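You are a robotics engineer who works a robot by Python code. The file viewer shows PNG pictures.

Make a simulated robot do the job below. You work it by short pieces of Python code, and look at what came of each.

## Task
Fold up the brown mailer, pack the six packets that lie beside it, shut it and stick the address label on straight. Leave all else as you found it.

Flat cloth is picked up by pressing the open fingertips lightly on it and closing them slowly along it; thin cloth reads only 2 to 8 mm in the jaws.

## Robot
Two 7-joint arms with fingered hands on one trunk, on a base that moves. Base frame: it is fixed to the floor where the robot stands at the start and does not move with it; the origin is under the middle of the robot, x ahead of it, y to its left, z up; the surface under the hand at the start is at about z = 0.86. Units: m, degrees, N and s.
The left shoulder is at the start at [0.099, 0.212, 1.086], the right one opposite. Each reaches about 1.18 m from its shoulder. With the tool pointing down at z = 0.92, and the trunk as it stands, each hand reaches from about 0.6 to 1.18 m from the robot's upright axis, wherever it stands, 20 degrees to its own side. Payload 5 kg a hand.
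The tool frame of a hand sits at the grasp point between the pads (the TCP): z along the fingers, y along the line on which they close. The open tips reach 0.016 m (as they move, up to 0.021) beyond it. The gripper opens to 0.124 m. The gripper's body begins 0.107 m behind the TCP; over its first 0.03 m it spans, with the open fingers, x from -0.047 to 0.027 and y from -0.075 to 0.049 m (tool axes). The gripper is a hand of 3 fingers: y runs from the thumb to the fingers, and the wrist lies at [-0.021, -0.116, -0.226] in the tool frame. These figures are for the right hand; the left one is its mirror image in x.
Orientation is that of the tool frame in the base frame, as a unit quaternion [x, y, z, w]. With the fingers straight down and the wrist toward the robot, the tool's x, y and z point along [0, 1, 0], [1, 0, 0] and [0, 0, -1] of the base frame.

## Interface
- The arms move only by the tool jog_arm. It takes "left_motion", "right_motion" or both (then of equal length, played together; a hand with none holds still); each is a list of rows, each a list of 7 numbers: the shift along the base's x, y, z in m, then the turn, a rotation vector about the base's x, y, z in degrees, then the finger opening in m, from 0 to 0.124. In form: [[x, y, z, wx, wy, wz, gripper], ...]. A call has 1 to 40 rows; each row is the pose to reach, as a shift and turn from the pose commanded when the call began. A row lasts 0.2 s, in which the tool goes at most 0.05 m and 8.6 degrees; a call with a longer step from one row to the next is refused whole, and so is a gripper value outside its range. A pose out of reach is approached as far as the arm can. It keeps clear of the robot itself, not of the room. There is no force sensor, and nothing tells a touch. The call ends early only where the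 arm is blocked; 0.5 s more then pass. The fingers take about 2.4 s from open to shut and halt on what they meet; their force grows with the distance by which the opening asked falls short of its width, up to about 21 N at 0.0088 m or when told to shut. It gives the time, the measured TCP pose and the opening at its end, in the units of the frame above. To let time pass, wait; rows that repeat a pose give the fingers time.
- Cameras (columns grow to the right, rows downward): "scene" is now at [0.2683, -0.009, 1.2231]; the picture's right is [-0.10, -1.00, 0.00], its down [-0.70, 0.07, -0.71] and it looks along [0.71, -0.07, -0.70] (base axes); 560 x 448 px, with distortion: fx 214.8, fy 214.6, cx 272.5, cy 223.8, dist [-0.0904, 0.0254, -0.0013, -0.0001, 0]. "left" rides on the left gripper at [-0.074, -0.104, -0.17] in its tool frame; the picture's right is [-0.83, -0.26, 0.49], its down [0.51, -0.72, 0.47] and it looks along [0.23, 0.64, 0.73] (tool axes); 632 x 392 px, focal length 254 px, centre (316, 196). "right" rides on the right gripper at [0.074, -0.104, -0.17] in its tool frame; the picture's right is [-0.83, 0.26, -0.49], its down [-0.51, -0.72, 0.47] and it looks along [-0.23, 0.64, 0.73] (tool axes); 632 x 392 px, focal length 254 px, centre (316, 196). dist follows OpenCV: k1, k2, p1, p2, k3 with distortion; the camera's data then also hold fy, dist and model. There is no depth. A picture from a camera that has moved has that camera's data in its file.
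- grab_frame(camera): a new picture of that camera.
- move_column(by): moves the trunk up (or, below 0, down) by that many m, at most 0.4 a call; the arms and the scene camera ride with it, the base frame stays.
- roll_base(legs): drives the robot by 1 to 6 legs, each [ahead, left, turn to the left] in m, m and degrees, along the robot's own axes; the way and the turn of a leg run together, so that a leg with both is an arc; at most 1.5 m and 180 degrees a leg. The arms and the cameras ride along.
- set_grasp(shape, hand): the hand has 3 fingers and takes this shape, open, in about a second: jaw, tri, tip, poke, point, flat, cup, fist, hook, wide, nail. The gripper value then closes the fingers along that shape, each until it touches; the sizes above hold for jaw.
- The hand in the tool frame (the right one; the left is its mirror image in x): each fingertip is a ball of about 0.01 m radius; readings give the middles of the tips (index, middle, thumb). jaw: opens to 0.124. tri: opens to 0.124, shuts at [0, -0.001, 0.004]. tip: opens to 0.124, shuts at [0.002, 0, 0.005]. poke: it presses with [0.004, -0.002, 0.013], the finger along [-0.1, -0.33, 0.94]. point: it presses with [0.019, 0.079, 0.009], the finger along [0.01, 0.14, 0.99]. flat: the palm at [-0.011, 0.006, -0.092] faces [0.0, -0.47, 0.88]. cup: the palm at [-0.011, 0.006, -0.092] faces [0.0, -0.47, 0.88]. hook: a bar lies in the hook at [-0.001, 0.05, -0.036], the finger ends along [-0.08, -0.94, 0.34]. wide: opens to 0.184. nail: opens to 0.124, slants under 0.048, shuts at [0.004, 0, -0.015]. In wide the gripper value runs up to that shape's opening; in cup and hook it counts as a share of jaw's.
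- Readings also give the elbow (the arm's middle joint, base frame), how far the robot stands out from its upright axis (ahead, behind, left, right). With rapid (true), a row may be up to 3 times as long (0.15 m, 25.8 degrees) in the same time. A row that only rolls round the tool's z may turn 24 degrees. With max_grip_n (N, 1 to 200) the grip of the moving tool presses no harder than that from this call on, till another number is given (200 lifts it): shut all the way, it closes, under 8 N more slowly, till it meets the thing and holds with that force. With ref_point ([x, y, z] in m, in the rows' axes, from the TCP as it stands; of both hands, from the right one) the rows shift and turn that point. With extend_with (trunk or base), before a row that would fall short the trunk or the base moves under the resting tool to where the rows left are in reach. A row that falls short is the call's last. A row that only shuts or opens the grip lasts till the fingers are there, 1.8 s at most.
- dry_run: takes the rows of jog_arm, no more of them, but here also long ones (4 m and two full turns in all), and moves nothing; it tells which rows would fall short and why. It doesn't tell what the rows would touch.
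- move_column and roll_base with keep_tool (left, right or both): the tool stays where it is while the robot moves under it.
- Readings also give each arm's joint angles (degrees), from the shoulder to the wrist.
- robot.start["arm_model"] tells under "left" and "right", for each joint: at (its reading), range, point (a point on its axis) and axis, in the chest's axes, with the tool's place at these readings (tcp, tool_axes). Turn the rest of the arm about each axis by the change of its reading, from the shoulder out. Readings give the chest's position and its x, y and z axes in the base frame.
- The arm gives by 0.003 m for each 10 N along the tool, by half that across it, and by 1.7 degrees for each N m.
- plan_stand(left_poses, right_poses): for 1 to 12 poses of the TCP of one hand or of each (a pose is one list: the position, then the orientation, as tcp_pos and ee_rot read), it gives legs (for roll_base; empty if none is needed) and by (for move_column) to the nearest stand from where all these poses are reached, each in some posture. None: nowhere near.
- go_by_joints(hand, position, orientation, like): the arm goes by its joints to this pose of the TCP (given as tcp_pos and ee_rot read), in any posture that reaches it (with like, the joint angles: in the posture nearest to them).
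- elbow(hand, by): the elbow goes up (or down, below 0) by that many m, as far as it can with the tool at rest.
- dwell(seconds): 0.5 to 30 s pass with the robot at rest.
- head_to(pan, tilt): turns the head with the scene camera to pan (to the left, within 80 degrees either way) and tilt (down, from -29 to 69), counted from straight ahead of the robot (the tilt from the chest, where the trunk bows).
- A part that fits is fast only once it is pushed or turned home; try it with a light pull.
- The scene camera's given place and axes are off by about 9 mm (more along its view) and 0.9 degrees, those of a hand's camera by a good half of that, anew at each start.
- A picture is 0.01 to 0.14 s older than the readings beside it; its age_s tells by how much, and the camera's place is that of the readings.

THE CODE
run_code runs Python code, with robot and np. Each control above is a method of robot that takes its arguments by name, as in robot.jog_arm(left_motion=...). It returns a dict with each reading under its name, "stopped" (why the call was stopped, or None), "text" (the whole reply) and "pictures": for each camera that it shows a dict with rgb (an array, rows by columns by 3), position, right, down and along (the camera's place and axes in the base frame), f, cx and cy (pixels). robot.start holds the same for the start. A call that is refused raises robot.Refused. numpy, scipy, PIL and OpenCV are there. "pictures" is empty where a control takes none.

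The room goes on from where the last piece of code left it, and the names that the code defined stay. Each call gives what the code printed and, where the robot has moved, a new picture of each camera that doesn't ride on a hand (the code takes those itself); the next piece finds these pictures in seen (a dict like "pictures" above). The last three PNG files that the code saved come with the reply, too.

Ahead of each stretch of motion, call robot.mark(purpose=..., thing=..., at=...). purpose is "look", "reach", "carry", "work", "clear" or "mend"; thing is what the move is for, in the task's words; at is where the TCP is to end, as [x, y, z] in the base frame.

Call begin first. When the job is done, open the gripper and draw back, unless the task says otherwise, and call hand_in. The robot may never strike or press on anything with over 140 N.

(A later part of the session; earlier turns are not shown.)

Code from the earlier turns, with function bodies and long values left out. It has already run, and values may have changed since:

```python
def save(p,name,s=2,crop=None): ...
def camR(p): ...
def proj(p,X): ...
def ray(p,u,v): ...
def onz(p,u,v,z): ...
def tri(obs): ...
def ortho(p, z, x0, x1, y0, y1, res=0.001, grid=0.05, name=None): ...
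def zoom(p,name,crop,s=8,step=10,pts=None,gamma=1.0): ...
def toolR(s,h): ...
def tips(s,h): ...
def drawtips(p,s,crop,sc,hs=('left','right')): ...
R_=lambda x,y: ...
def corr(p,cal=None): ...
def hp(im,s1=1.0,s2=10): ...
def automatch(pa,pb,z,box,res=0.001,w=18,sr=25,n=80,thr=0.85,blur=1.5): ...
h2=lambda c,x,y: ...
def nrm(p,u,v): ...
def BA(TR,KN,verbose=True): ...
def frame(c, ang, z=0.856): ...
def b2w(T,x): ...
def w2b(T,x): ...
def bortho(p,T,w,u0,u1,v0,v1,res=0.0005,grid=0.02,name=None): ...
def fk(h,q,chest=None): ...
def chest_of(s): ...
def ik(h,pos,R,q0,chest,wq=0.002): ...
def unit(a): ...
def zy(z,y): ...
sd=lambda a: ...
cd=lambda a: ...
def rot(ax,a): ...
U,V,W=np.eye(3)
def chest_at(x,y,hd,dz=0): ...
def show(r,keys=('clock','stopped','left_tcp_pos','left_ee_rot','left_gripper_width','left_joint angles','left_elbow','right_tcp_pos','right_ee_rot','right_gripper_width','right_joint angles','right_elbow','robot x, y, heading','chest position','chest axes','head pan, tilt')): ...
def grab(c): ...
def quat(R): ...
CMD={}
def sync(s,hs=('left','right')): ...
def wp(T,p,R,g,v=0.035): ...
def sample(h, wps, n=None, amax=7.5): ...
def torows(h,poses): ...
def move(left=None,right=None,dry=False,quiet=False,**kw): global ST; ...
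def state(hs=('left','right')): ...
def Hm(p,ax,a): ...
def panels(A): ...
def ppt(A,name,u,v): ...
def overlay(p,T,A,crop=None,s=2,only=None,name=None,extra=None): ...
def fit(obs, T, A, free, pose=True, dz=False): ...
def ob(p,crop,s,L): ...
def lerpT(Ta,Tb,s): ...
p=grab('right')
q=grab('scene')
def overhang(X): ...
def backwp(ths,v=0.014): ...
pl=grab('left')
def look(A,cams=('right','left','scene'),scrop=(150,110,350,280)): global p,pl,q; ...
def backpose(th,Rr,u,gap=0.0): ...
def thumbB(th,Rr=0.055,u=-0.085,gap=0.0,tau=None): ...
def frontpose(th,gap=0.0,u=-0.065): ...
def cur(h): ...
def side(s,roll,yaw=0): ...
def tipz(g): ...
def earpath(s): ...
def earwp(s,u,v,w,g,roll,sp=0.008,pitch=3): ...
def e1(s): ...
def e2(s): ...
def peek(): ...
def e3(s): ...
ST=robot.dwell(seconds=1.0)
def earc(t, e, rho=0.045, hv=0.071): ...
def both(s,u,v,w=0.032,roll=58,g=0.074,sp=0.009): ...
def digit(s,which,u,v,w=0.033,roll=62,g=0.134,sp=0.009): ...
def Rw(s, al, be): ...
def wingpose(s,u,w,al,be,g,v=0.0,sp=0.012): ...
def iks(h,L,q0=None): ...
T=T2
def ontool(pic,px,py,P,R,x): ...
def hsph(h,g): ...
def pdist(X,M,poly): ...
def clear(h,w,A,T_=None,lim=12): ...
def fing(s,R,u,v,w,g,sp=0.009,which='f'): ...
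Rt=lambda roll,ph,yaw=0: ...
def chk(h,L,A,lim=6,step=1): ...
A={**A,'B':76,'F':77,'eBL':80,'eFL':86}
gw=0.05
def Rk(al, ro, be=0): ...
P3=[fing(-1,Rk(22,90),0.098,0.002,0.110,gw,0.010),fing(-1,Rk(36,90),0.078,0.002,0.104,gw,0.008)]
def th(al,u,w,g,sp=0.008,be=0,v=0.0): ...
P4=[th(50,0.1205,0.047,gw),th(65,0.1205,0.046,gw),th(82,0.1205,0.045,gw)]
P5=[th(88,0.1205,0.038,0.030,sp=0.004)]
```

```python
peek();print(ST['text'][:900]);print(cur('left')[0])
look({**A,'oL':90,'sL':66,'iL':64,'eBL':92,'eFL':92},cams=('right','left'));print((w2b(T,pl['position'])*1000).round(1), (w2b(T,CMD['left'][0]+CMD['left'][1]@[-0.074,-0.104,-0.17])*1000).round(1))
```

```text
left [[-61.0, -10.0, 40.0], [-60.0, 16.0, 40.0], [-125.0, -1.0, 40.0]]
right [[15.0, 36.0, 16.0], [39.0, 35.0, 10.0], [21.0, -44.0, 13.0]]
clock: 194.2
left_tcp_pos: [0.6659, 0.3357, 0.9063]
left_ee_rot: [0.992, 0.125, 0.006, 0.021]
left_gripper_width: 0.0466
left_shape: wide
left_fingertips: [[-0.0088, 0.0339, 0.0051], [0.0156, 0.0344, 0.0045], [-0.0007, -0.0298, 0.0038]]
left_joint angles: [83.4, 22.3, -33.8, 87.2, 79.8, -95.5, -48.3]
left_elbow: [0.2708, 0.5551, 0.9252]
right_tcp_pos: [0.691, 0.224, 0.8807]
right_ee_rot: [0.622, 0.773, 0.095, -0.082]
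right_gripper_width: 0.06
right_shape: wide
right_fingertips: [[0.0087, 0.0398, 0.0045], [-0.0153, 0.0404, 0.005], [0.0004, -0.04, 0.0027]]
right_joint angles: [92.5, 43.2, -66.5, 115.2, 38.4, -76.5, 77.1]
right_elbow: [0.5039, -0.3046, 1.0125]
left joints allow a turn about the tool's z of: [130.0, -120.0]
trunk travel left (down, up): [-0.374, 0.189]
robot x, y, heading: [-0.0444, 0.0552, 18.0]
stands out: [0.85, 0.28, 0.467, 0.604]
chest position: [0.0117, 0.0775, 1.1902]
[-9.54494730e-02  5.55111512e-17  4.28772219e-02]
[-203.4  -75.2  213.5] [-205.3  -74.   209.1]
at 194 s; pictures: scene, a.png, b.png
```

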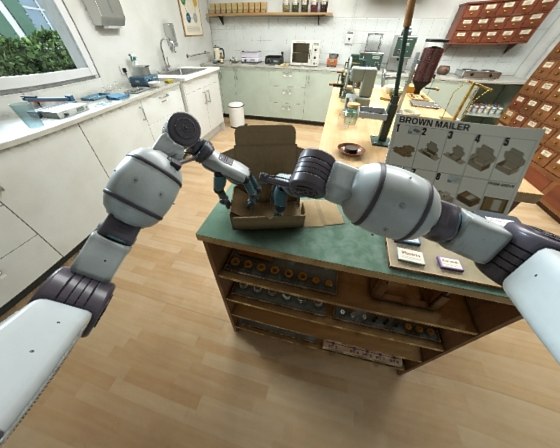

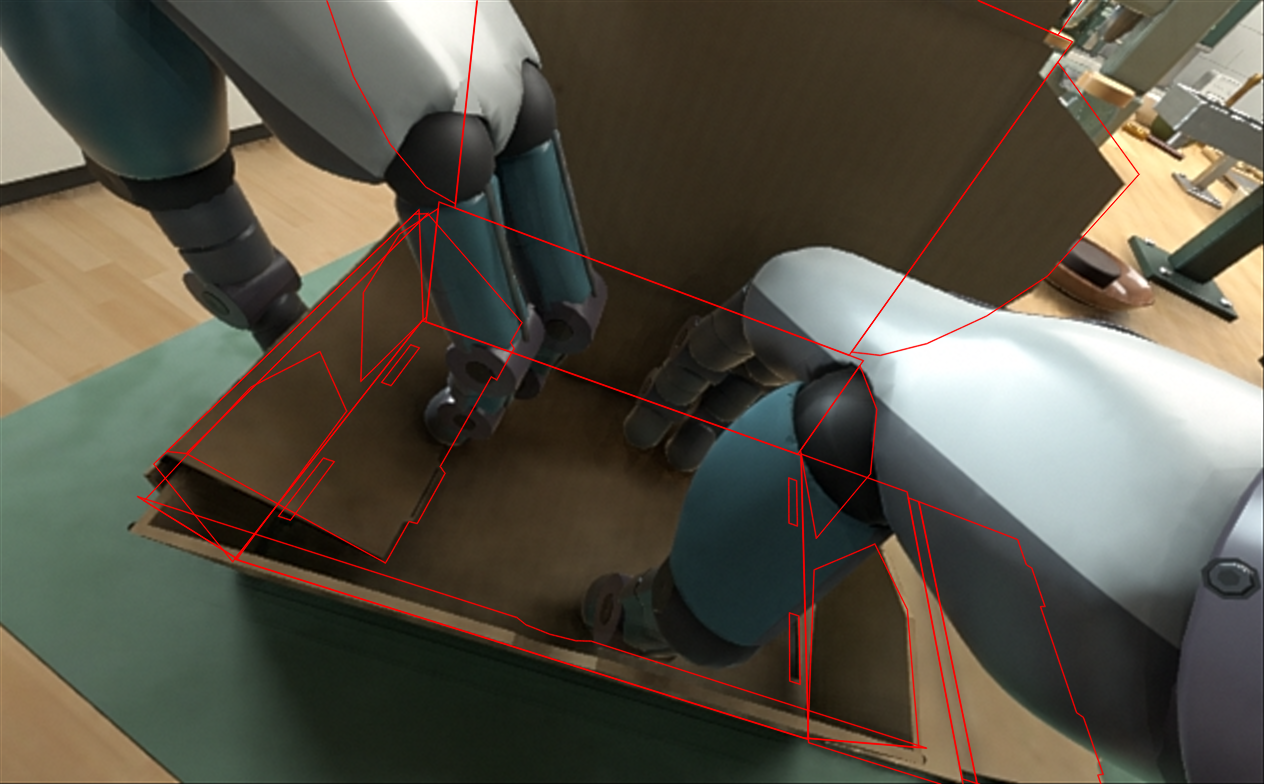

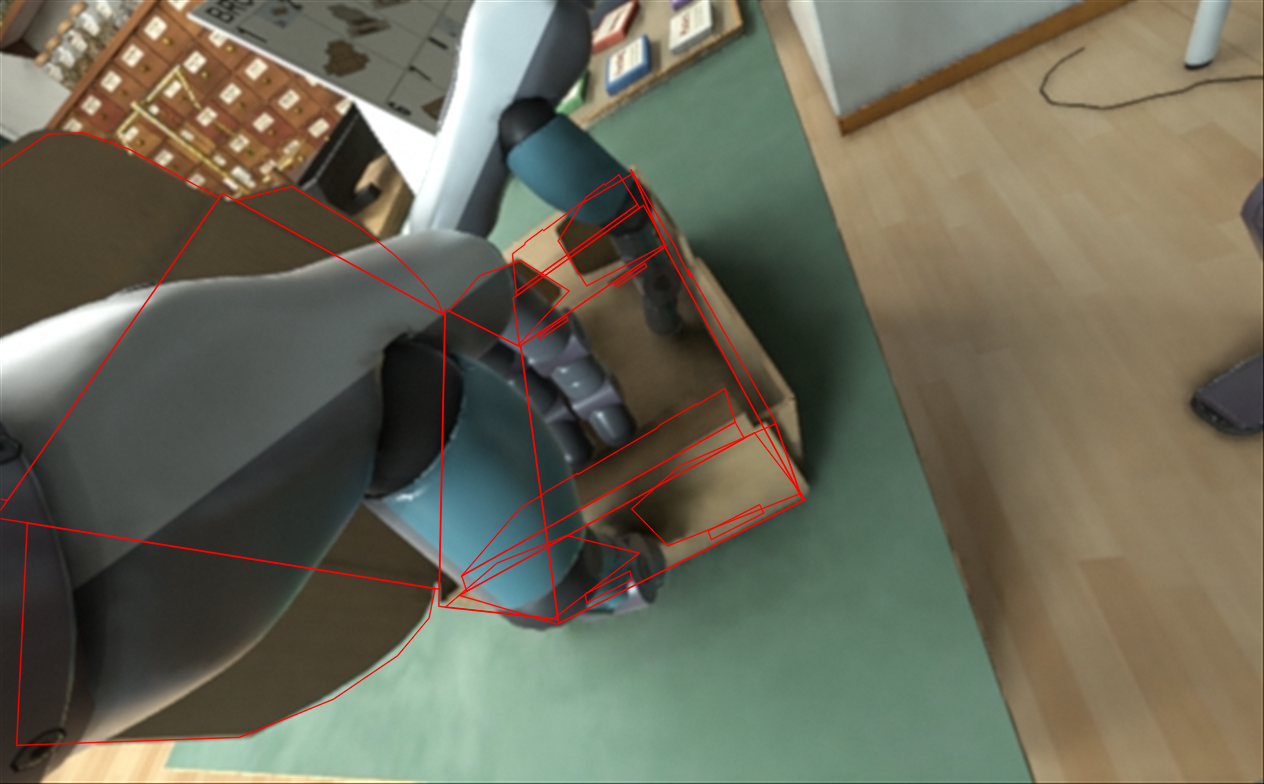

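```python
def grip(h,g,n=1,**kw):
    global ST
    r=robot.jog_arm(**{h+'_motion':[[0,0,0,0,0,0,g]]*n},**kw);ST=r;CMD[h][2]=g
    if r['stopped']: print('STOPPED',r['stopped'])
    state([h]);return r
grip('left',0.0,max_grip_n=12)
look({**A,'oL':90,'sL':66,'iL':64,'eBL':92,'eFL':92},cams=('right',))
```

```text
left t 195.0 tcp(box) [-92.7   1.   47.2] err [2.8 1.  4.3] [ 0.4 -0.7 -0. ] w 0.0459 q [83.3, 22.3, -33.7, 87.2, 79.9, -95.4, -48.3] elb [0.2712, 0.5578, 0.9237]
   tips(box) [[-56.9, -8.1, 43.5], [-58.1, 16.6, 44.4], [-122.3, 0.4, 42.0]] tool [[-0.0091, 0.0356, 0.0053], [0.0156, 0.0344, 0.0045], [-0.0007, -0.0298, 0.0038]]
at 195 s; pictures: scene, a.png
```

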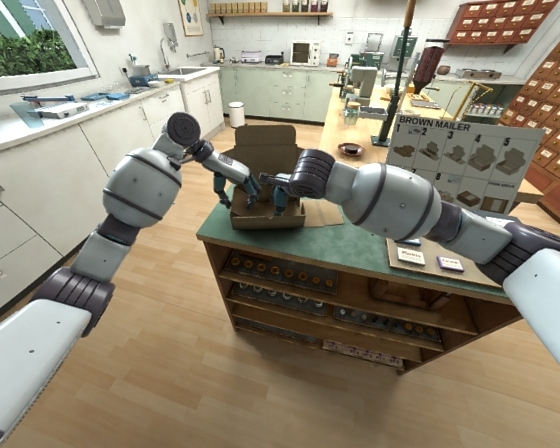

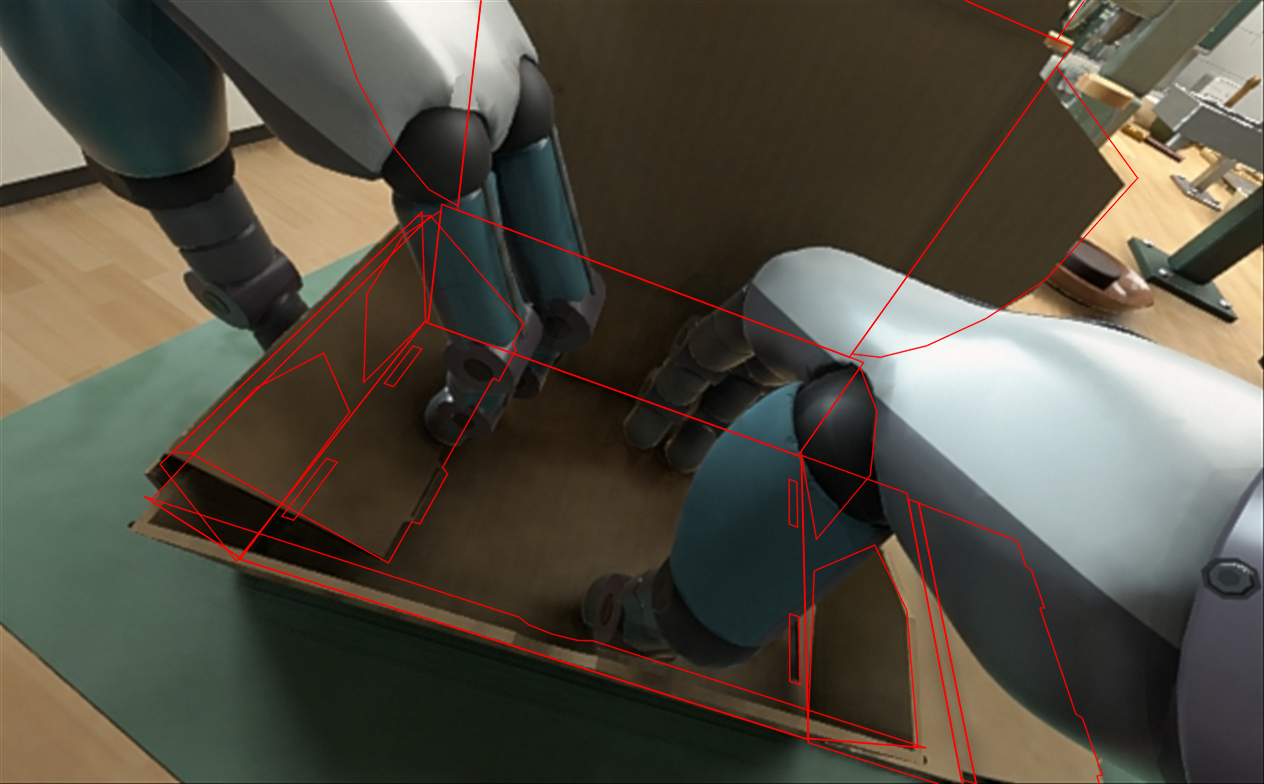

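```python
from PIL import Image
def zg(pic,crop,s,name,gam=0.55):
    a=pic['rgb'][crop[1]:crop[3],crop[0]:crop[2]].astype(float)/255
    a=(a/np.percentile(a,99)).clip(0,1)**gam
    Image.fromarray((a*255).astype('uint8')).resize(((crop[2]-crop[0])*s,(crop[3]-crop[1])*s),Image.BICUBIC).save(name)
def avg(cam,n=6):
    g=[grab(cam) for i in range(n)];o=dict(g[0]);o['rgb']=np.mean([x['rgb'] for x in g],0);return o
pa=avg('right');zg(pa,(50,190,230,310),7,'a.png');zg(pa,(150,70,290,190),8,'b.png')
pb=avg('left');zg(pb,(330,160,430,260),9,'c.png')
```

```text
at 195 s; pictures: a.png, b.png, c.png
```

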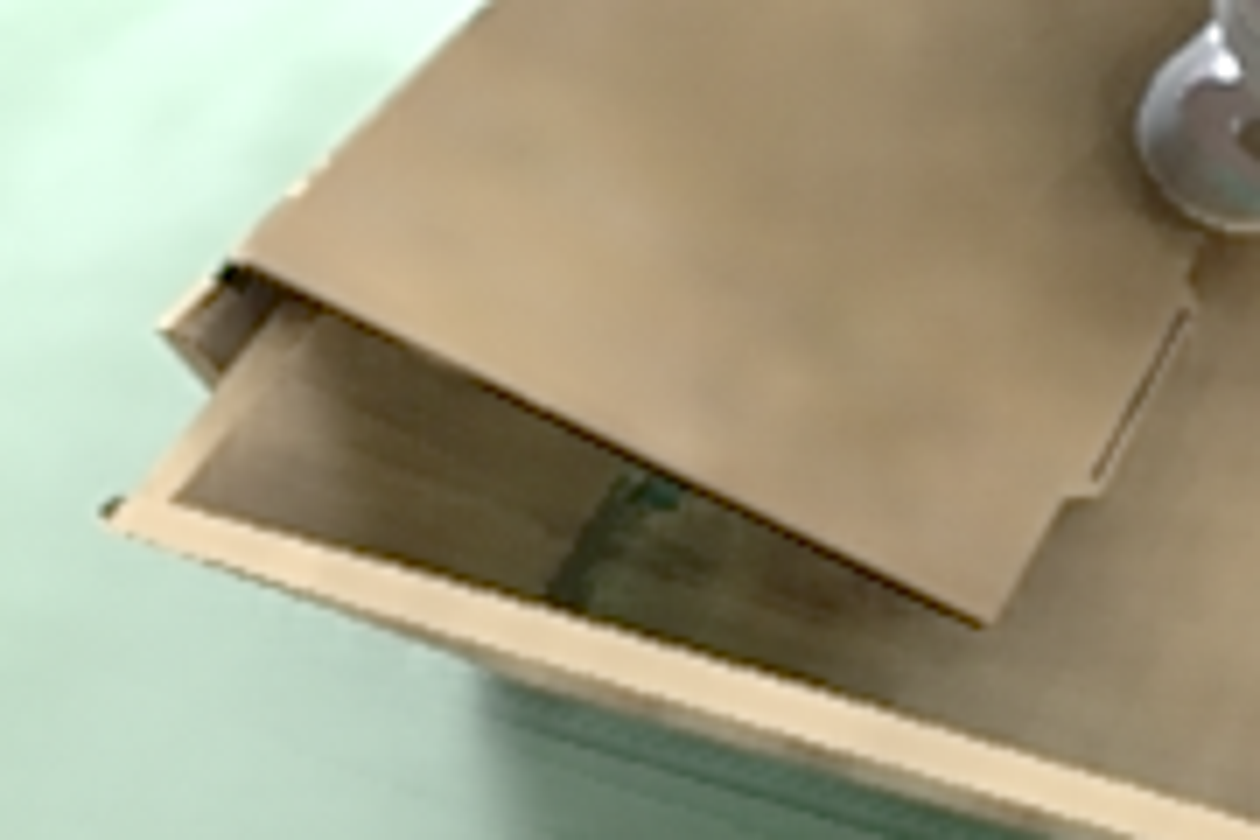

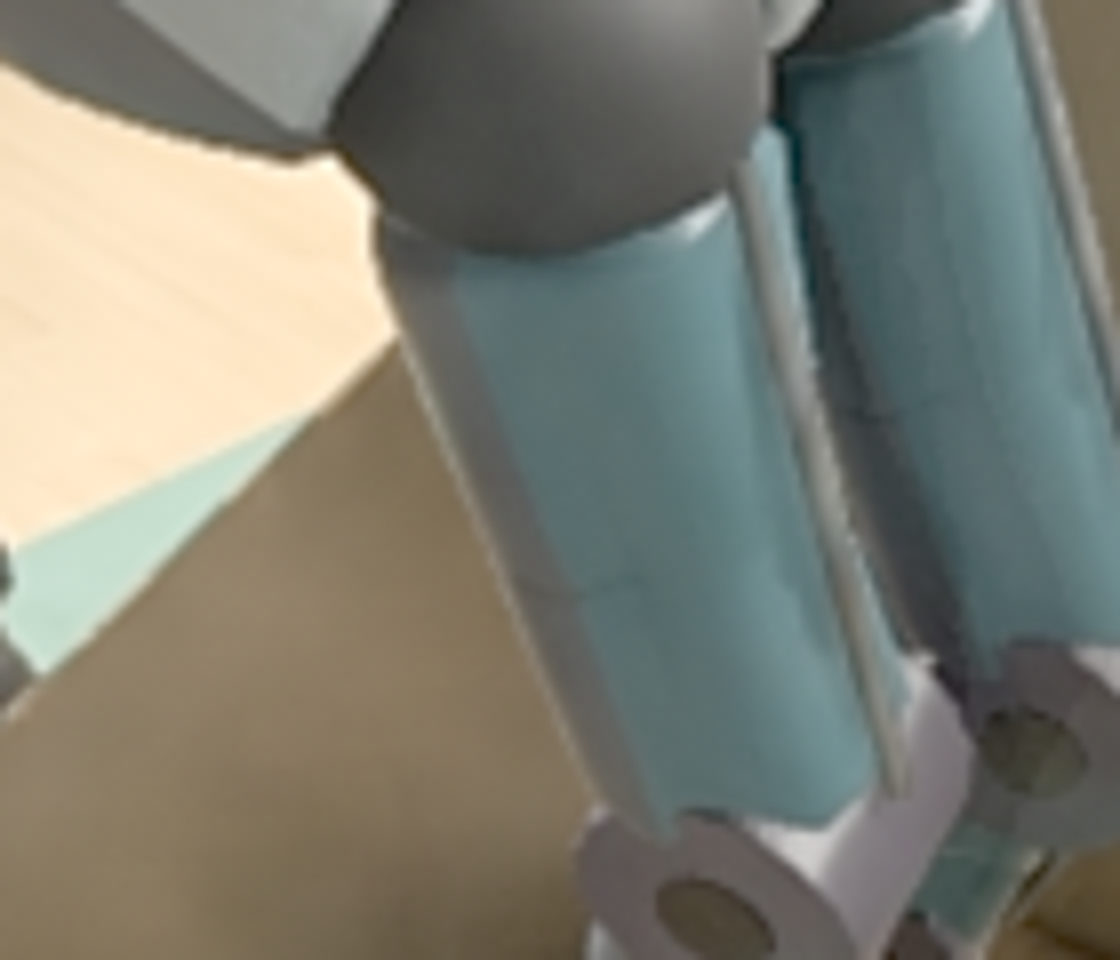

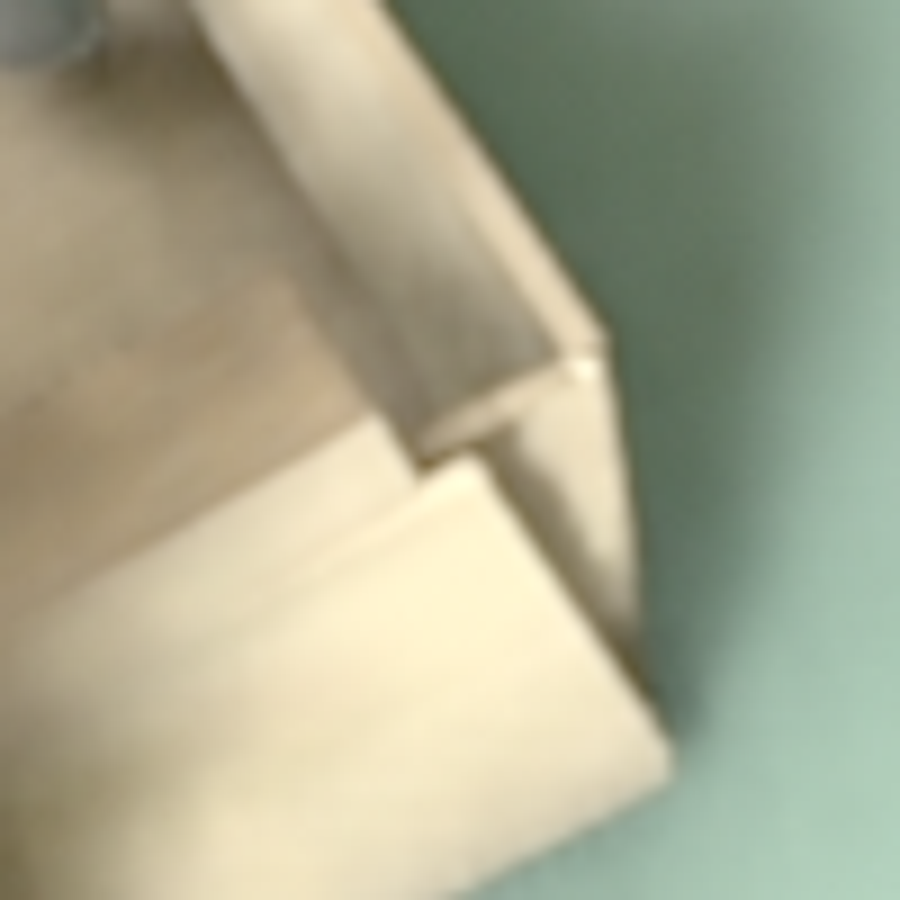

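```python
A={**A,'F':79,'oL':90,'sL':62,'iL':60,'eBL':95,'eFL':97}
Rs=lambda roll,yaw=0:rot(U,2)@side(1,roll,yaw)
Q1=[wp(T,cur('right')[0]+[0.004,0,0.03],cur('right')[1],0.06,0.012),wp(T,[0.055,-0.012,0.092],Rs(22),0.075,0.022),wp(T,[0.135,-0.016,0.092],Rs(45),0.125,0.025),wp(T,[0.150,-0.004,0.045],Rs(58),0.182,0.02)]
Q2=[fing(1,Rs(60),0.090,0.103,0.036,0.182,0.012)]
chk('right',Q1+Q2,A,lim=7)
nm,C,r=hsph('right',0.182);w=Q2[0];X=w2b(T,w[0]+C@w[1].T);print((X[[nm.index('idxtip'),nm.index('midtip'),nm.index('thtip')]]*1000).round().tolist())
for g in (0.16,0.15,0.14,0.134):
    for a in (80,86,92): print(g,a,clear('right',(w[0],w[1],g),{**A,'B':a,'F':a},lim=4))
iks('right',Q1+Q2)
move(right=Q1+Q2,dry=True)
```

```text
6 [ 87. -14.  92.] {'eBR': ('midtip', 5)}
7 [104. -14.  92.] {'eBR': ('midtip', 6)}
18 [106.  -0.  35.] {'dR': ('idx1', 5)}
19 [95.  1. 32.] {'dR': ('idx1', 1)}
20 [84.  1. 30.] {'F': ('th2', 0), 'B': ('idx1', 3), 'eFR': ('th2', 0), 'eBR': ('idx1', 4), 'dR': ('idx1', -4)}
21 [72.  2. 27.] {'F': ('th1', -8), 'B': ('idx1', -4), 'lid': ('idx1', 2), 'eFR': ('th1', -8), 'eBR': ('idx1', -3), 'dR': ('idx1', -8)}
[[84.0, 103.0, 47.0], [96.0, 103.0, 26.0], [89.0, -100.0, 33.0]]
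0.16 80 {'F': ('th1', -12), 'B': ('idx1', -7), 'lid': ('idx1', -2), 'eFR': ('th1', -13), 'eBR': ('idx1', -7), 'dR': ('idx1', -7)}
0.16 86 {'F': ('th1', -11), 'B': ('idx1', -2), 'lid': ('idx1', 3), 'eFR': ('th1', -11), 'eBR': ('idx1', -1), 'dR': ('idx1', -5)}
0.16 92 {'F': ('th1', -6), 'eFR': ('th1', -6), 'dR': ('idx0', -4)}
0.15 80 {'F': ('th2', -11), 'B': ('idx1', -9), 'lid': ('idx1', -3), 'eFR': ('th1', -14), 'eBR': ('idx1', -9), 'dR': ('idx1', -6)}
0.15 86 {'F': ('th1', -13), 'B': ('idx1', -4), 'lid': ('idx1', 0), 'eFR': ('th1', -13), 'eBR': ('idx1', -4), 'dR': ('idx1', -6)}
0.15 92 {'F': ('th1', -9), 'B': ('idx1', 1), 'eFR': ('th1', -9), 'eBR': ('idx1', 1), 'dR': ('idx0', -4)}
0.14 80 {'F': ('th2', -12), 'B': ('idx1', -11), 'lid': ('idx1', -4), 'eFR': ('th1', -13), 'eBR': ('idx1', -9), 'dR': ('idx1', -4)}
0.14 86 {'F': ('th1', -13), 'B': ('idx1', -7), 'lid': ('idx1', -1), 'eFR': ('th1', -13), 'eBR': ('idx1', -7), 'dR': ('idx1', -6)}
0.14 92 {'F': ('th1', -11), 'B': ('idx1', -1), 'lid': ('idx1', 4), 'eFR': ('th1', -10), 'eBR': ('idx1', -1), 'dR': ('idx0', -5)}
0.134 80 {'F': ('th2', -12), 'B': ('idx1', -12), 'lid': ('idx1', -4), 'eFR': ('th1', -12), 'eBR': ('idx1', -10), 'dR': ('idx1', -3), 'table': ('midtip', 4)}
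0.134 86 {'F': ('th1', -12), 'B': ('idx1', -8), 'lid': ('idx1', -2), 'eFR': ('th1', -12), 'eBR': ('idx1', -8), 'dR': ('idx1', -6), 'table': ('midtip', 4)}
0.134 92 {'F': ('th1', -12), 'B': ('idx1', -2), 'lid': ('idx1', 2), 'eFR': ('th1', -11), 'eBR': ('idx1', -2), 'dR': ('idx0', -5), 'table': ('midtip', 4)}
[ 94.  43. -65. 115.  41. -79.  76.] 0.0 0.0 elb [ 0.51 -0.3   1.03] wrist(box) [ 87. -96. 214.]
[ 94.  50. -60. 118.  50. -71.  73.] 0.0 0.0 elb [ 0.49 -0.35  1.04] wrist(box) [ 143. -100.  249.]
[ 82.  65. -54. 116.  68. -40.  67.] 0.0 0.0 elb [ 0.4  -0.46  1.05] wrist(box) [ 278. -103.  202.]
[ 72.  65. -52. 109.  85. -23.  51.] 0.0 0.0 elb [ 0.38 -0.47  1.02] wrist(box) [315. -89. 120.]
[ 70.  56. -50. 109.  69. -25.  64.] 0.0 0.0 elb [ 0.4  -0.42  0.97] wrist(box) [240. -83.  96.]
22 rows: every row is in reach
right fingertips at the last pose, as now bent (base frame): [[0.746, 0.196, 0.894], [0.75, 0.184, 0.872], [0.671, 0.17, 0.884]]
at 195 s; pictures: scene
```

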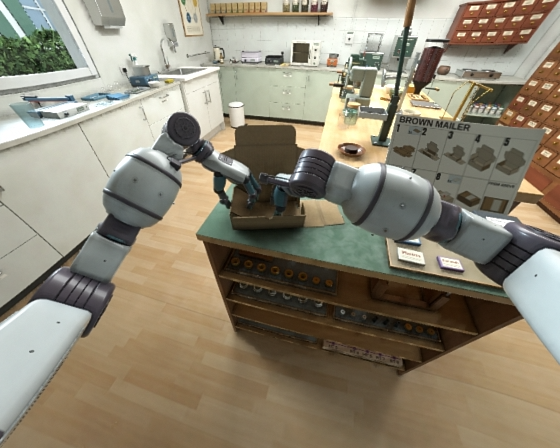

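```python
for u0 in (0.088,0.094):
  w=wp(T,[u0,0.001,0.031],Rs(68),0.17,0.012)
  for g,B_,F_ in ((0.176,76,79),(0.166,76,79),(0.155,80,80),(0.145,86,86),(0.138,90,90),(0.134,92,92)):
    nm,C,r=hsph('right',g);X=w2b(T,w[0]+C@w[1].T)
    print(u0,g,(X[[nm.index('idxtip'),nm.index('midtip'),nm.index('thtip')]]*1000).round().tolist(),clear('right',(w[0],w[1],g),{**A,'B':B_,'F':F_},lim=5))
iks('right',[w],[70,56,-50,109,69,-25,64])
```

```text
0.088 0.176 [[99.0, 98.0, 48.0], [108.0, 99.0, 25.0], [103.0, -98.0, 34.0]] {'F': ('th2', 3), 'B': ('idx2', 4), 'eFR': ('th2', 3), 'eBR': ('idx2', 4), 'dR': ('idx1', 4)}
0.088 0.166 [[95.0, 93.0, 46.0], [104.0, 93.0, 23.0], [99.0, -93.0, 32.0]] {'F': ('th2', -1), 'B': ('idx2', 0), 'eFR': ('th2', -1), 'eBR': ('idx2', 0), 'dR': ('idx1', 3)}
0.088 0.155 [[91.0, 87.0, 44.0], [100.0, 88.0, 22.0], [96.0, -87.0, 31.0]] {'F': ('th2', -4), 'B': ('idx2', -1), 'eFR': ('th2', -4), 'eBR': ('idx2', -1), 'dR': ('idx1', 3)}
0.088 0.145 [[88.0, 82.0, 43.0], [97.0, 83.0, 20.0], [92.0, -82.0, 30.0]] {'F': ('th2', -5), 'B': ('idx2', 1), 'eFR': ('th2', -5), 'eBR': ('idx2', 1)}
0.088 0.138 [[86.0, 79.0, 42.0], [95.0, 80.0, 19.0], [90.0, -78.0, 29.0]] {'F': ('th2', -5), 'B': ('idxtip', 1), 'eFR': ('th2', -5), 'eBR': ('idx2', 2)}
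0.088 0.134 [[84.0, 77.0, 41.0], [94.0, 78.0, 19.0], [89.0, -76.0, 29.0]] {'F': ('th2', -5), 'B': ('midtip', 0), 'eFR': ('th2', -5), 'eBR': ('mid2', 1)}
0.094 0.176 [[105.0, 98.0, 48.0], [114.0, 99.0, 25.0], [109.0, -98.0, 34.0]] {}
0.094 0.166 [[101.0, 93.0, 46.0], [110.0, 93.0, 23.0], [105.0, -93.0, 32.0]] {'F': ('th2', 3), 'B': ('idx2', 1), 'eFR': ('th2', 3), 'eBR': ('idx2', 1)}
0.094 0.155 [[97.0, 87.0, 44.0], [106.0, 88.0, 22.0], [102.0, -87.0, 31.0]] {'F': ('th2', -1), 'B': ('idx2', 0), 'eFR': ('th2', -1), 'eBR': ('idx2', 0)}
0.094 0.145 [[94.0, 82.0, 43.0], [103.0, 83.0, 20.0], [98.0, -82.0, 30.0]] {'F': ('th2', -2), 'B': ('idx2', 1), 'eFR': ('th2', -2), 'eBR': ('idx2', 1)}
0.094 0.138 [[92.0, 79.0, 42.0], [101.0, 80.0, 19.0], [96.0, -78.0, 29.0]] {'F': ('th2', -3), 'B': ('idxtip', 1), 'eFR': ('th2', -3), 'eBR': ('idx2', 2)}
0.094 0.134 [[90.0, 77.0, 41.0], [100.0, 78.0, 19.0], [95.0, -76.0, 29.0]] {'F': ('th2', -3), 'B': ('idxtip', 0), 'eFR': ('th2', -3), 'eBR': ('mid2', 1)}
[ 65.  57. -45. 107.  88. -20.  47.] 0.0 0.0 elb [ 0.38 -0.43  0.96] wrist(box) [270. -83.  76.]
at 195 s; pictures: none, as the robot has not moved
```

```python
Q1=[wp(T,cur('right')[0]+[0.003,0,0.026],cur('right')[1],0.06,0.009),wp(T,[0.055,-0.012,0.095],Rs(22),0.075,0.022),wp(T,[0.135,-0.016,0.095],Rs(47),0.125,0.025),wp(T,[0.135,-0.003,0.040],Rs(65),0.176,0.02),wp(T,[0.091,0.0,0.031],Rs(67),0.176,0.012)]
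chk('right',Q1,A,lim=4)
robot.mark(purpose='mend',thing='mailer: square the front and back walls',at=Q1[-1][0].tolist())
CMD['left'][2]=0.05
move(left=[th(85,0.1205,0.044,0.05,sp=0.004)],right=Q1[:1])
move(right=Q1[1:])
look(A)
```

```text
12 [135.  -9.  65.] {'dR': ('idxtip', 3)}
18 [91.  0. 31.] {'B': ('idx2', 4), 'eBR': ('idx2', 4)}
left t 197.1 tcp(box) [-86.   -1.   51.4] err [-0.3 -1.   0.3] [ 0.1  0.  -0. ] w 0.0509 q [82.8, 21.9, -32.6, 87.3, 81.1, -94.8, -48.2] elb [0.2708, 0.5506, 0.9242]
   tips(box) [[-48.7, -9.8, 50.1], [-47.6, 15.2, 48.4], [-117.7, -1.4, 46.5]] tool [[-0.0088, 0.037, 0.0045], [0.0162, 0.038, 0.0063], [-0.0004, -0.032, 0.0021]]
right t 197.1 tcp(box) [26.9 -5.9 42.1] err [ 1.6 -1.1 -0.2] [-0.1  0.3  0.1] w 0.06 q [93.7, 43.5, -65.1, 115.7, 41.0, -78.3, 76.3] elb [0.5083, -0.3067, 1.024]
   tips(box) [[19.0, 34.4, 41.2], [41.7, 33.4, 35.3], [24.1, -45.7, 38.2]] tool [[0.0087, 0.0398, 0.0045], [-0.0147, 0.0396, 0.0046], [0.0004, -0.04, 0.0027]]
right t 200.9 tcp(box) [92.5 -1.2 31.6] err [ 1.5 -1.2  0.6] [0.  0.1 0.4] w 0.1752 q [70.9, 59.5, -53.9, 107.4, 88.5, -16.0, 49.7] elb [0.3956, -0.4388, 0.9868]
   tips(box) [[108.8, 101.8, 50.6], [111.2, 97.0, 25.8], [105.8, -98.5, 33.2]] tool [[0.0076, 0.1035, -0.0216], [-0.016, 0.0978, -0.0142], [-0.0003, -0.0973, -0.0137]]
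at 201 s; pictures: scene, a.png, b.png, c.png
```

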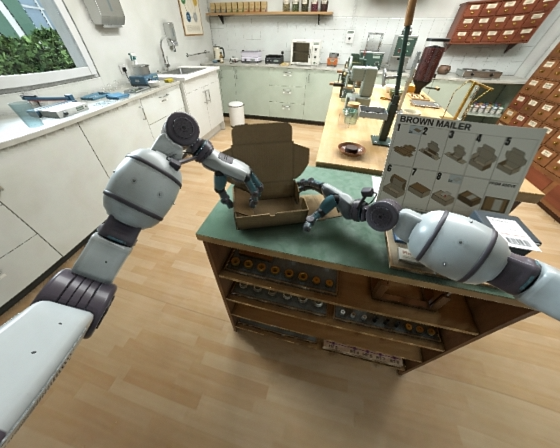

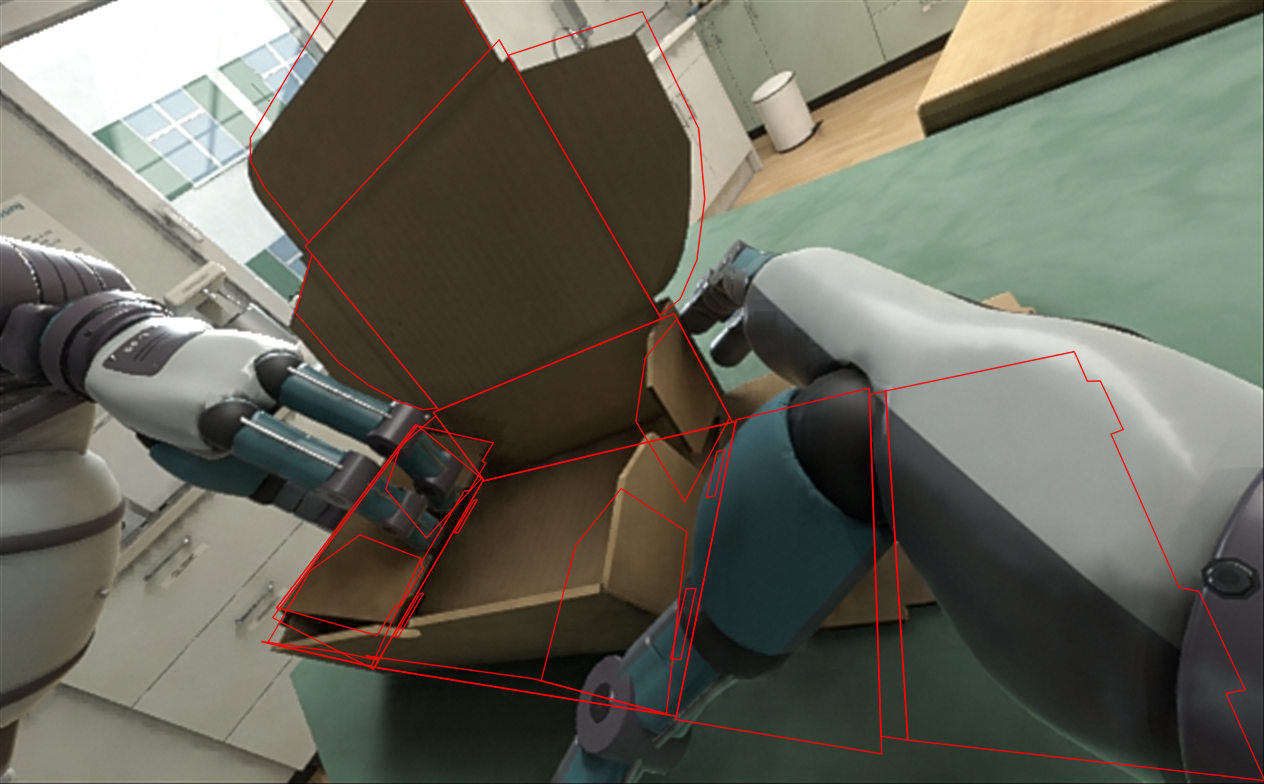

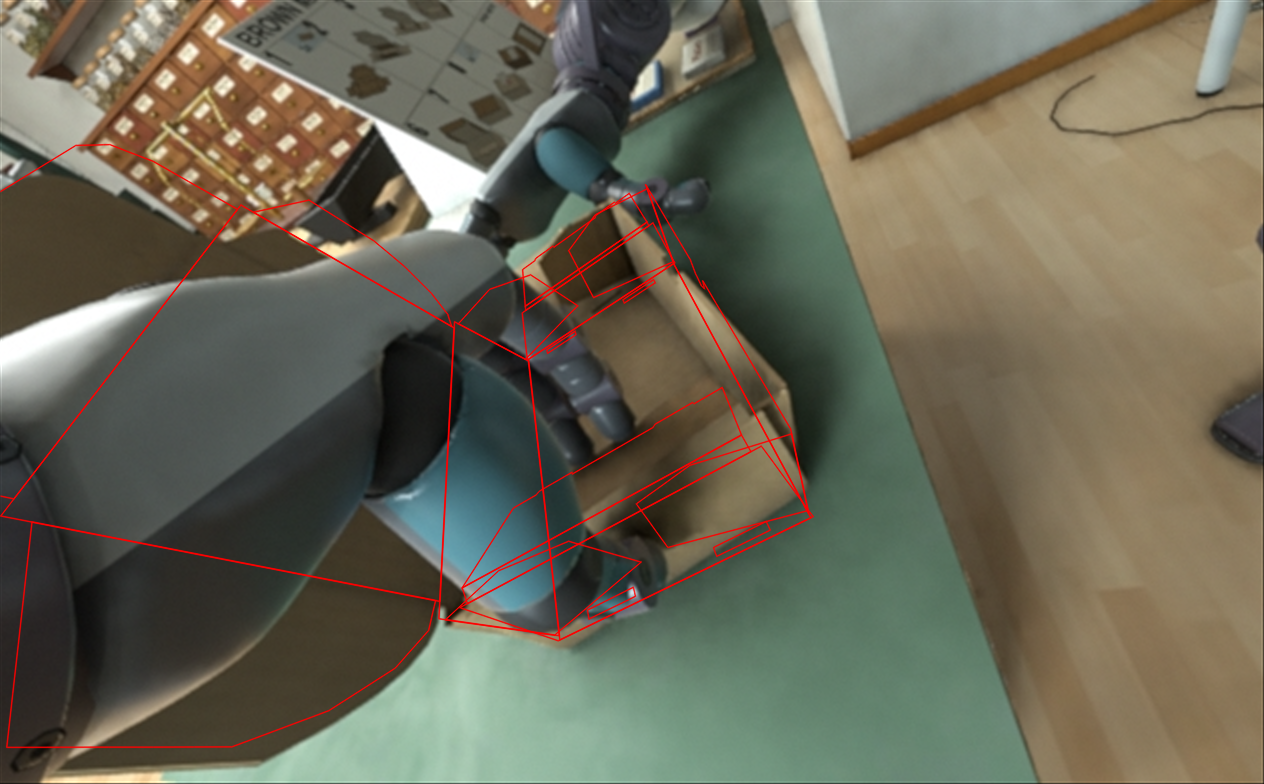

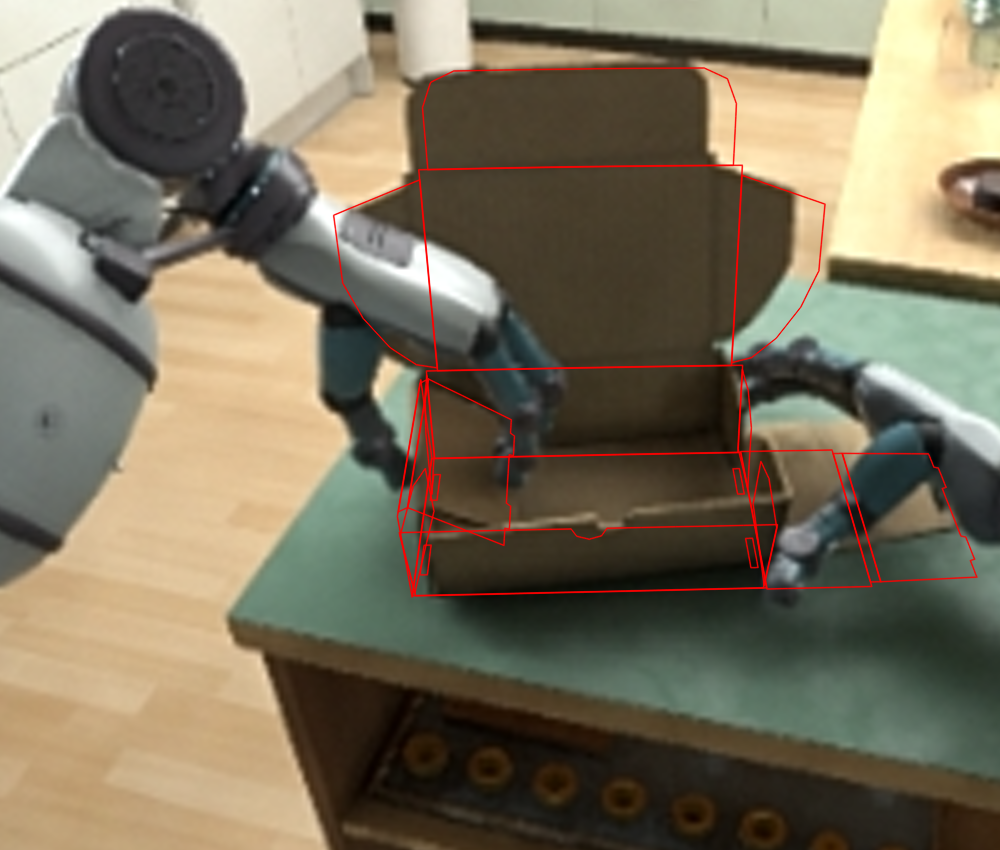

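```python
obs=ob(p,(0,0),2,[(272,650,'F',-106,-131),(607,590,'F',106,-131),(668,299,'B',106,131),(637,35,'dR',153,237),(690,145,'dR',153,194),(520,71,'dR',98.5,256),(905,619,'oR',173,-68),(652,435,'eFR',169,-112),(648,384,'eBR',169,112),(293,326,'dL',-153,194)])
obs+=ob(q,(150,110),5,[(433,594,'base',-108,-67),(790,497,'F',106,-131),(419,538,'F',-106,-131),(793,192,'dR',153,237),(793,255,'dR',153,194),(722,349,'B',106,131),(862,422,'oR',173,68)])
obs+=ob(pl,(0,0),2,[(572,648,'base',-108,67),(806,482,'base',-108,-67),(786,385,'F',-106,-131),(612,203,'F',106,-131)])
T2,A2=fit(obs,T,A,['B','F','lid','eBR','eFR','dL','dR'])
overlay(p,T2,A2,name='a.png');overlay(pl,T2,A2,name='b.png')
Tk=T;T=T2;state();print(clear('right',(np.array(ST['right_tcp_pos']),toolR(ST,'right'),0.178),A2));T=Tk
```

```text
pose [699.3 248.7  22.6 859.5] {'B': 77.4, 'F': 78.5, 'lid': -4.8, 'eBR': 92.4, 'eFR': 86.9, 'dL': 49.2, 'dR': -3.1} res [-4.7, 2.0, -5.1, -0.9, -1.1, -2.6, 1.4, -5.4, -1.2, -11.9, 1.4, -3.7, 3.4, 0.7, -0.3, -1.6, 0.1, 0.4, 0.1, 30.2, -0.3, 1.4, 0.3, -0.3, 0.9, 0.1, -0.7, -2.1, -0.9, -1.4, 0.1, -0.5, -10.4, -0.1, 0.0, 0.1, 1.1, 2.9, 0.3, 3.6, -1.2, -1.8]
left t 200.9 tcp(box) [-88.7   2.   51.1] err [-0.7 -1.1  0. ] [-0.   0.   0.1] w 0.0502 q [82.9, 21.9, -32.6, 87.4, 81.1, -94.9, -48.0] elb [0.2698, 0.5523, 0.921]
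   tips(box) [[-53.0, -12.0, 49.8], [-50.2, 12.9, 48.7], [-121.5, 6.2, 45.5]] tool [[-0.0088, 0.037, 0.0045], [0.0162, 0.0362, 0.0055], [-0.0005, -0.0334, 0.0027]]
right t 200.9 tcp(box) [ 88.2 -23.4  31.6] err [ 1.3 -1.4  0.6] [0.  0.1 0.4] w 0.1752 q [70.9, 59.5, -53.9, 107.4, 88.5, -16.0, 49.7] elb [0.3956, -0.4388, 0.9868]
   tips(box) [[119.1, 76.2, 50.6], [120.7, 71.1, 25.8], [87.6, -121.7, 33.2]] tool [[0.0076, 0.1035, -0.0216], [-0.016, 0.0978, -0.0142], [-0.0003, -0.0973, -0.0137]]
{'B': ('idxtip', -2), 'lid': ('idxtip', 11), 'eBR': ('idxtip', -4), 'dR': ('idxtip', 10)}
at 201 s; pictures: a.png, b.png
```

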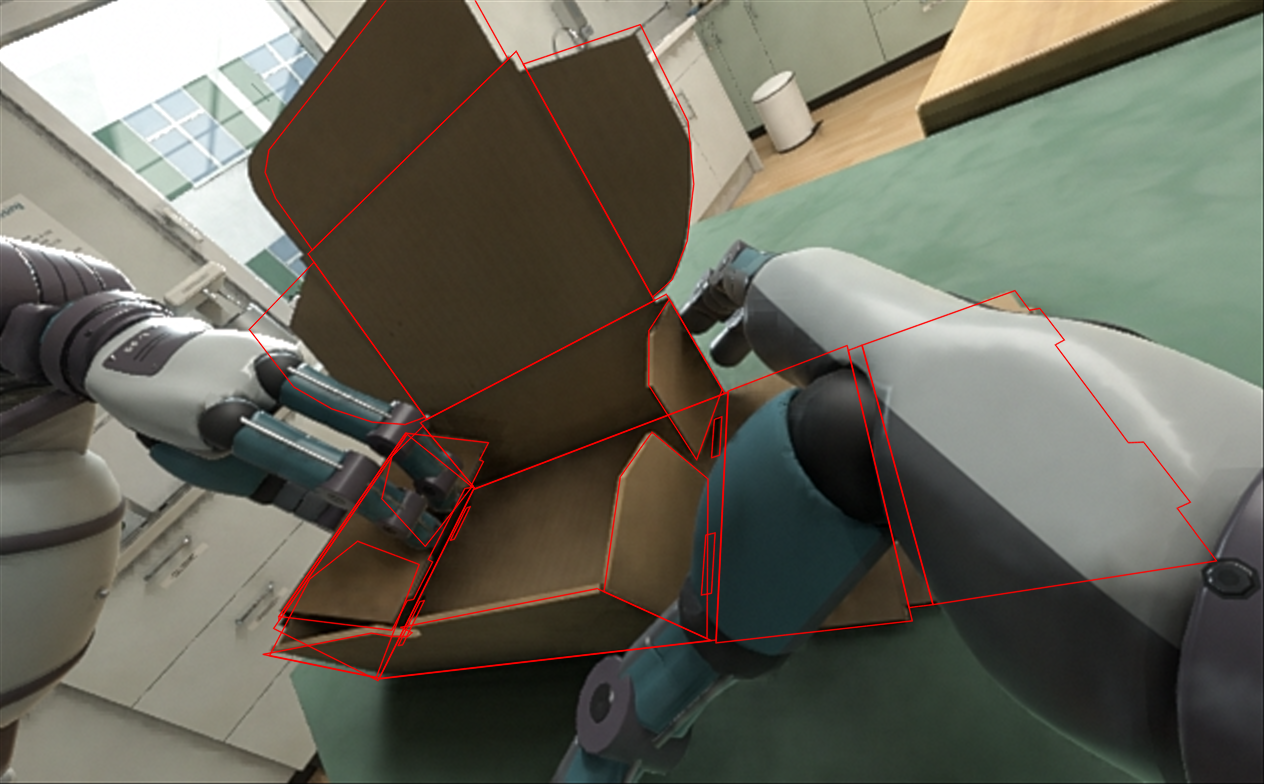

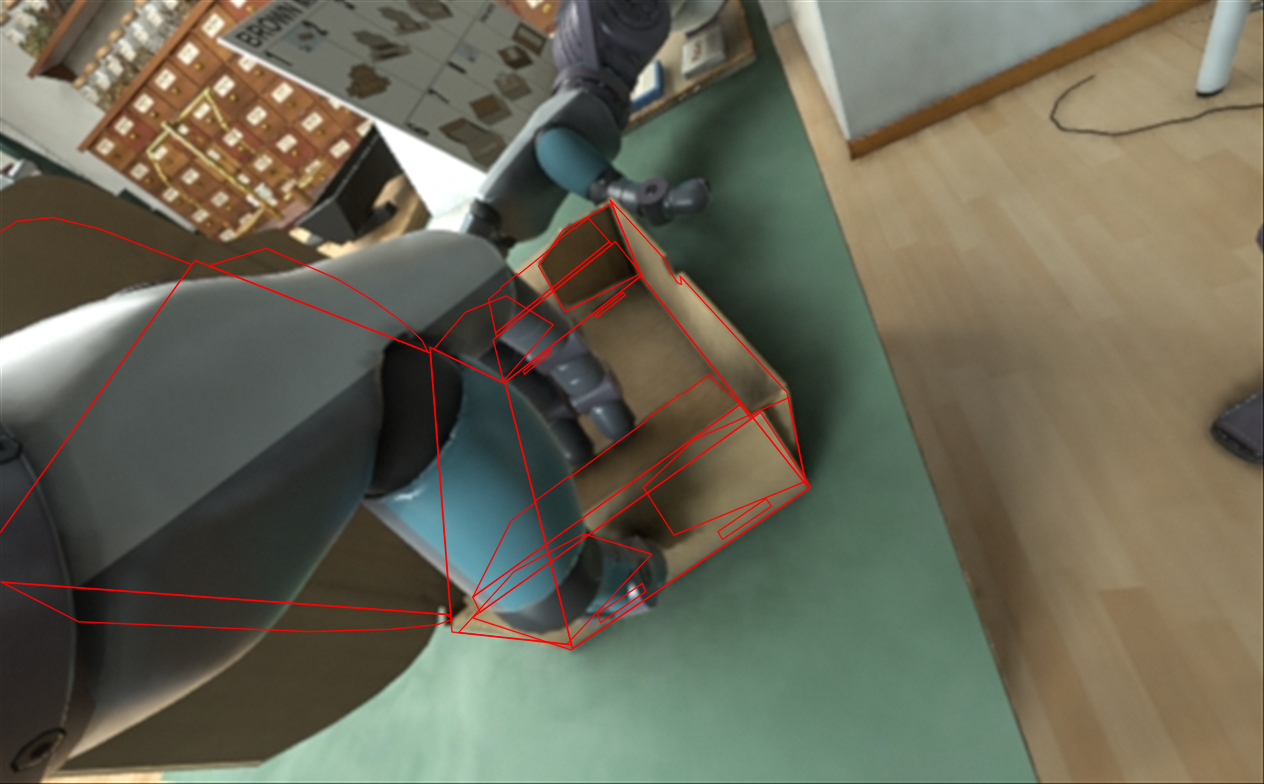

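```python
Tprev=T;T=T2;A={**A2,'dL':5,'lid':0,'dR':-2}
Q=[wp(T,[0.104,-0.022,0.031],rot(W,-6)@Rs(67),0.176,0.006),wp(T,[0.108,-0.002,0.031],rot(W,-3)@Rs(67),0.176,0.008)]
chk('right',Q,A,lim=6)
robot.mark(purpose='mend',thing='mailer: square the front and back walls',at=Q[-1][0].tolist())
move(right=Q)
look(A)
```

```text
0 [ 92. -22.  31.] {'B': ('idxtip', 0), 'eBR': ('idxtip', -1)}
1 [ 98. -22.  31.] {'B': ('idxtip', 3), 'eBR': ('idxtip', 3)}
right t 203.0 tcp(box) [109.   -1.7  31.7] err [1.  0.3 0.7] [0.  0.2 0.2] w 0.1744 q [68.6, 55.7, -46.8, 99.8, 109.3, -25.7, 25.2] elb [0.3957, -0.4187, 0.9642]
   tips(box) [[123.8, 94.5, 48.9], [133.0, 95.3, 25.9], [118.5, -101.6, 34.2]] tool [[0.0088, 0.0974, -0.0147], [-0.016, 0.0978, -0.0142], [-0.0001, -0.0991, -0.0156]]
at 203 s; pictures: scene, a.png, b.png, c.png
```

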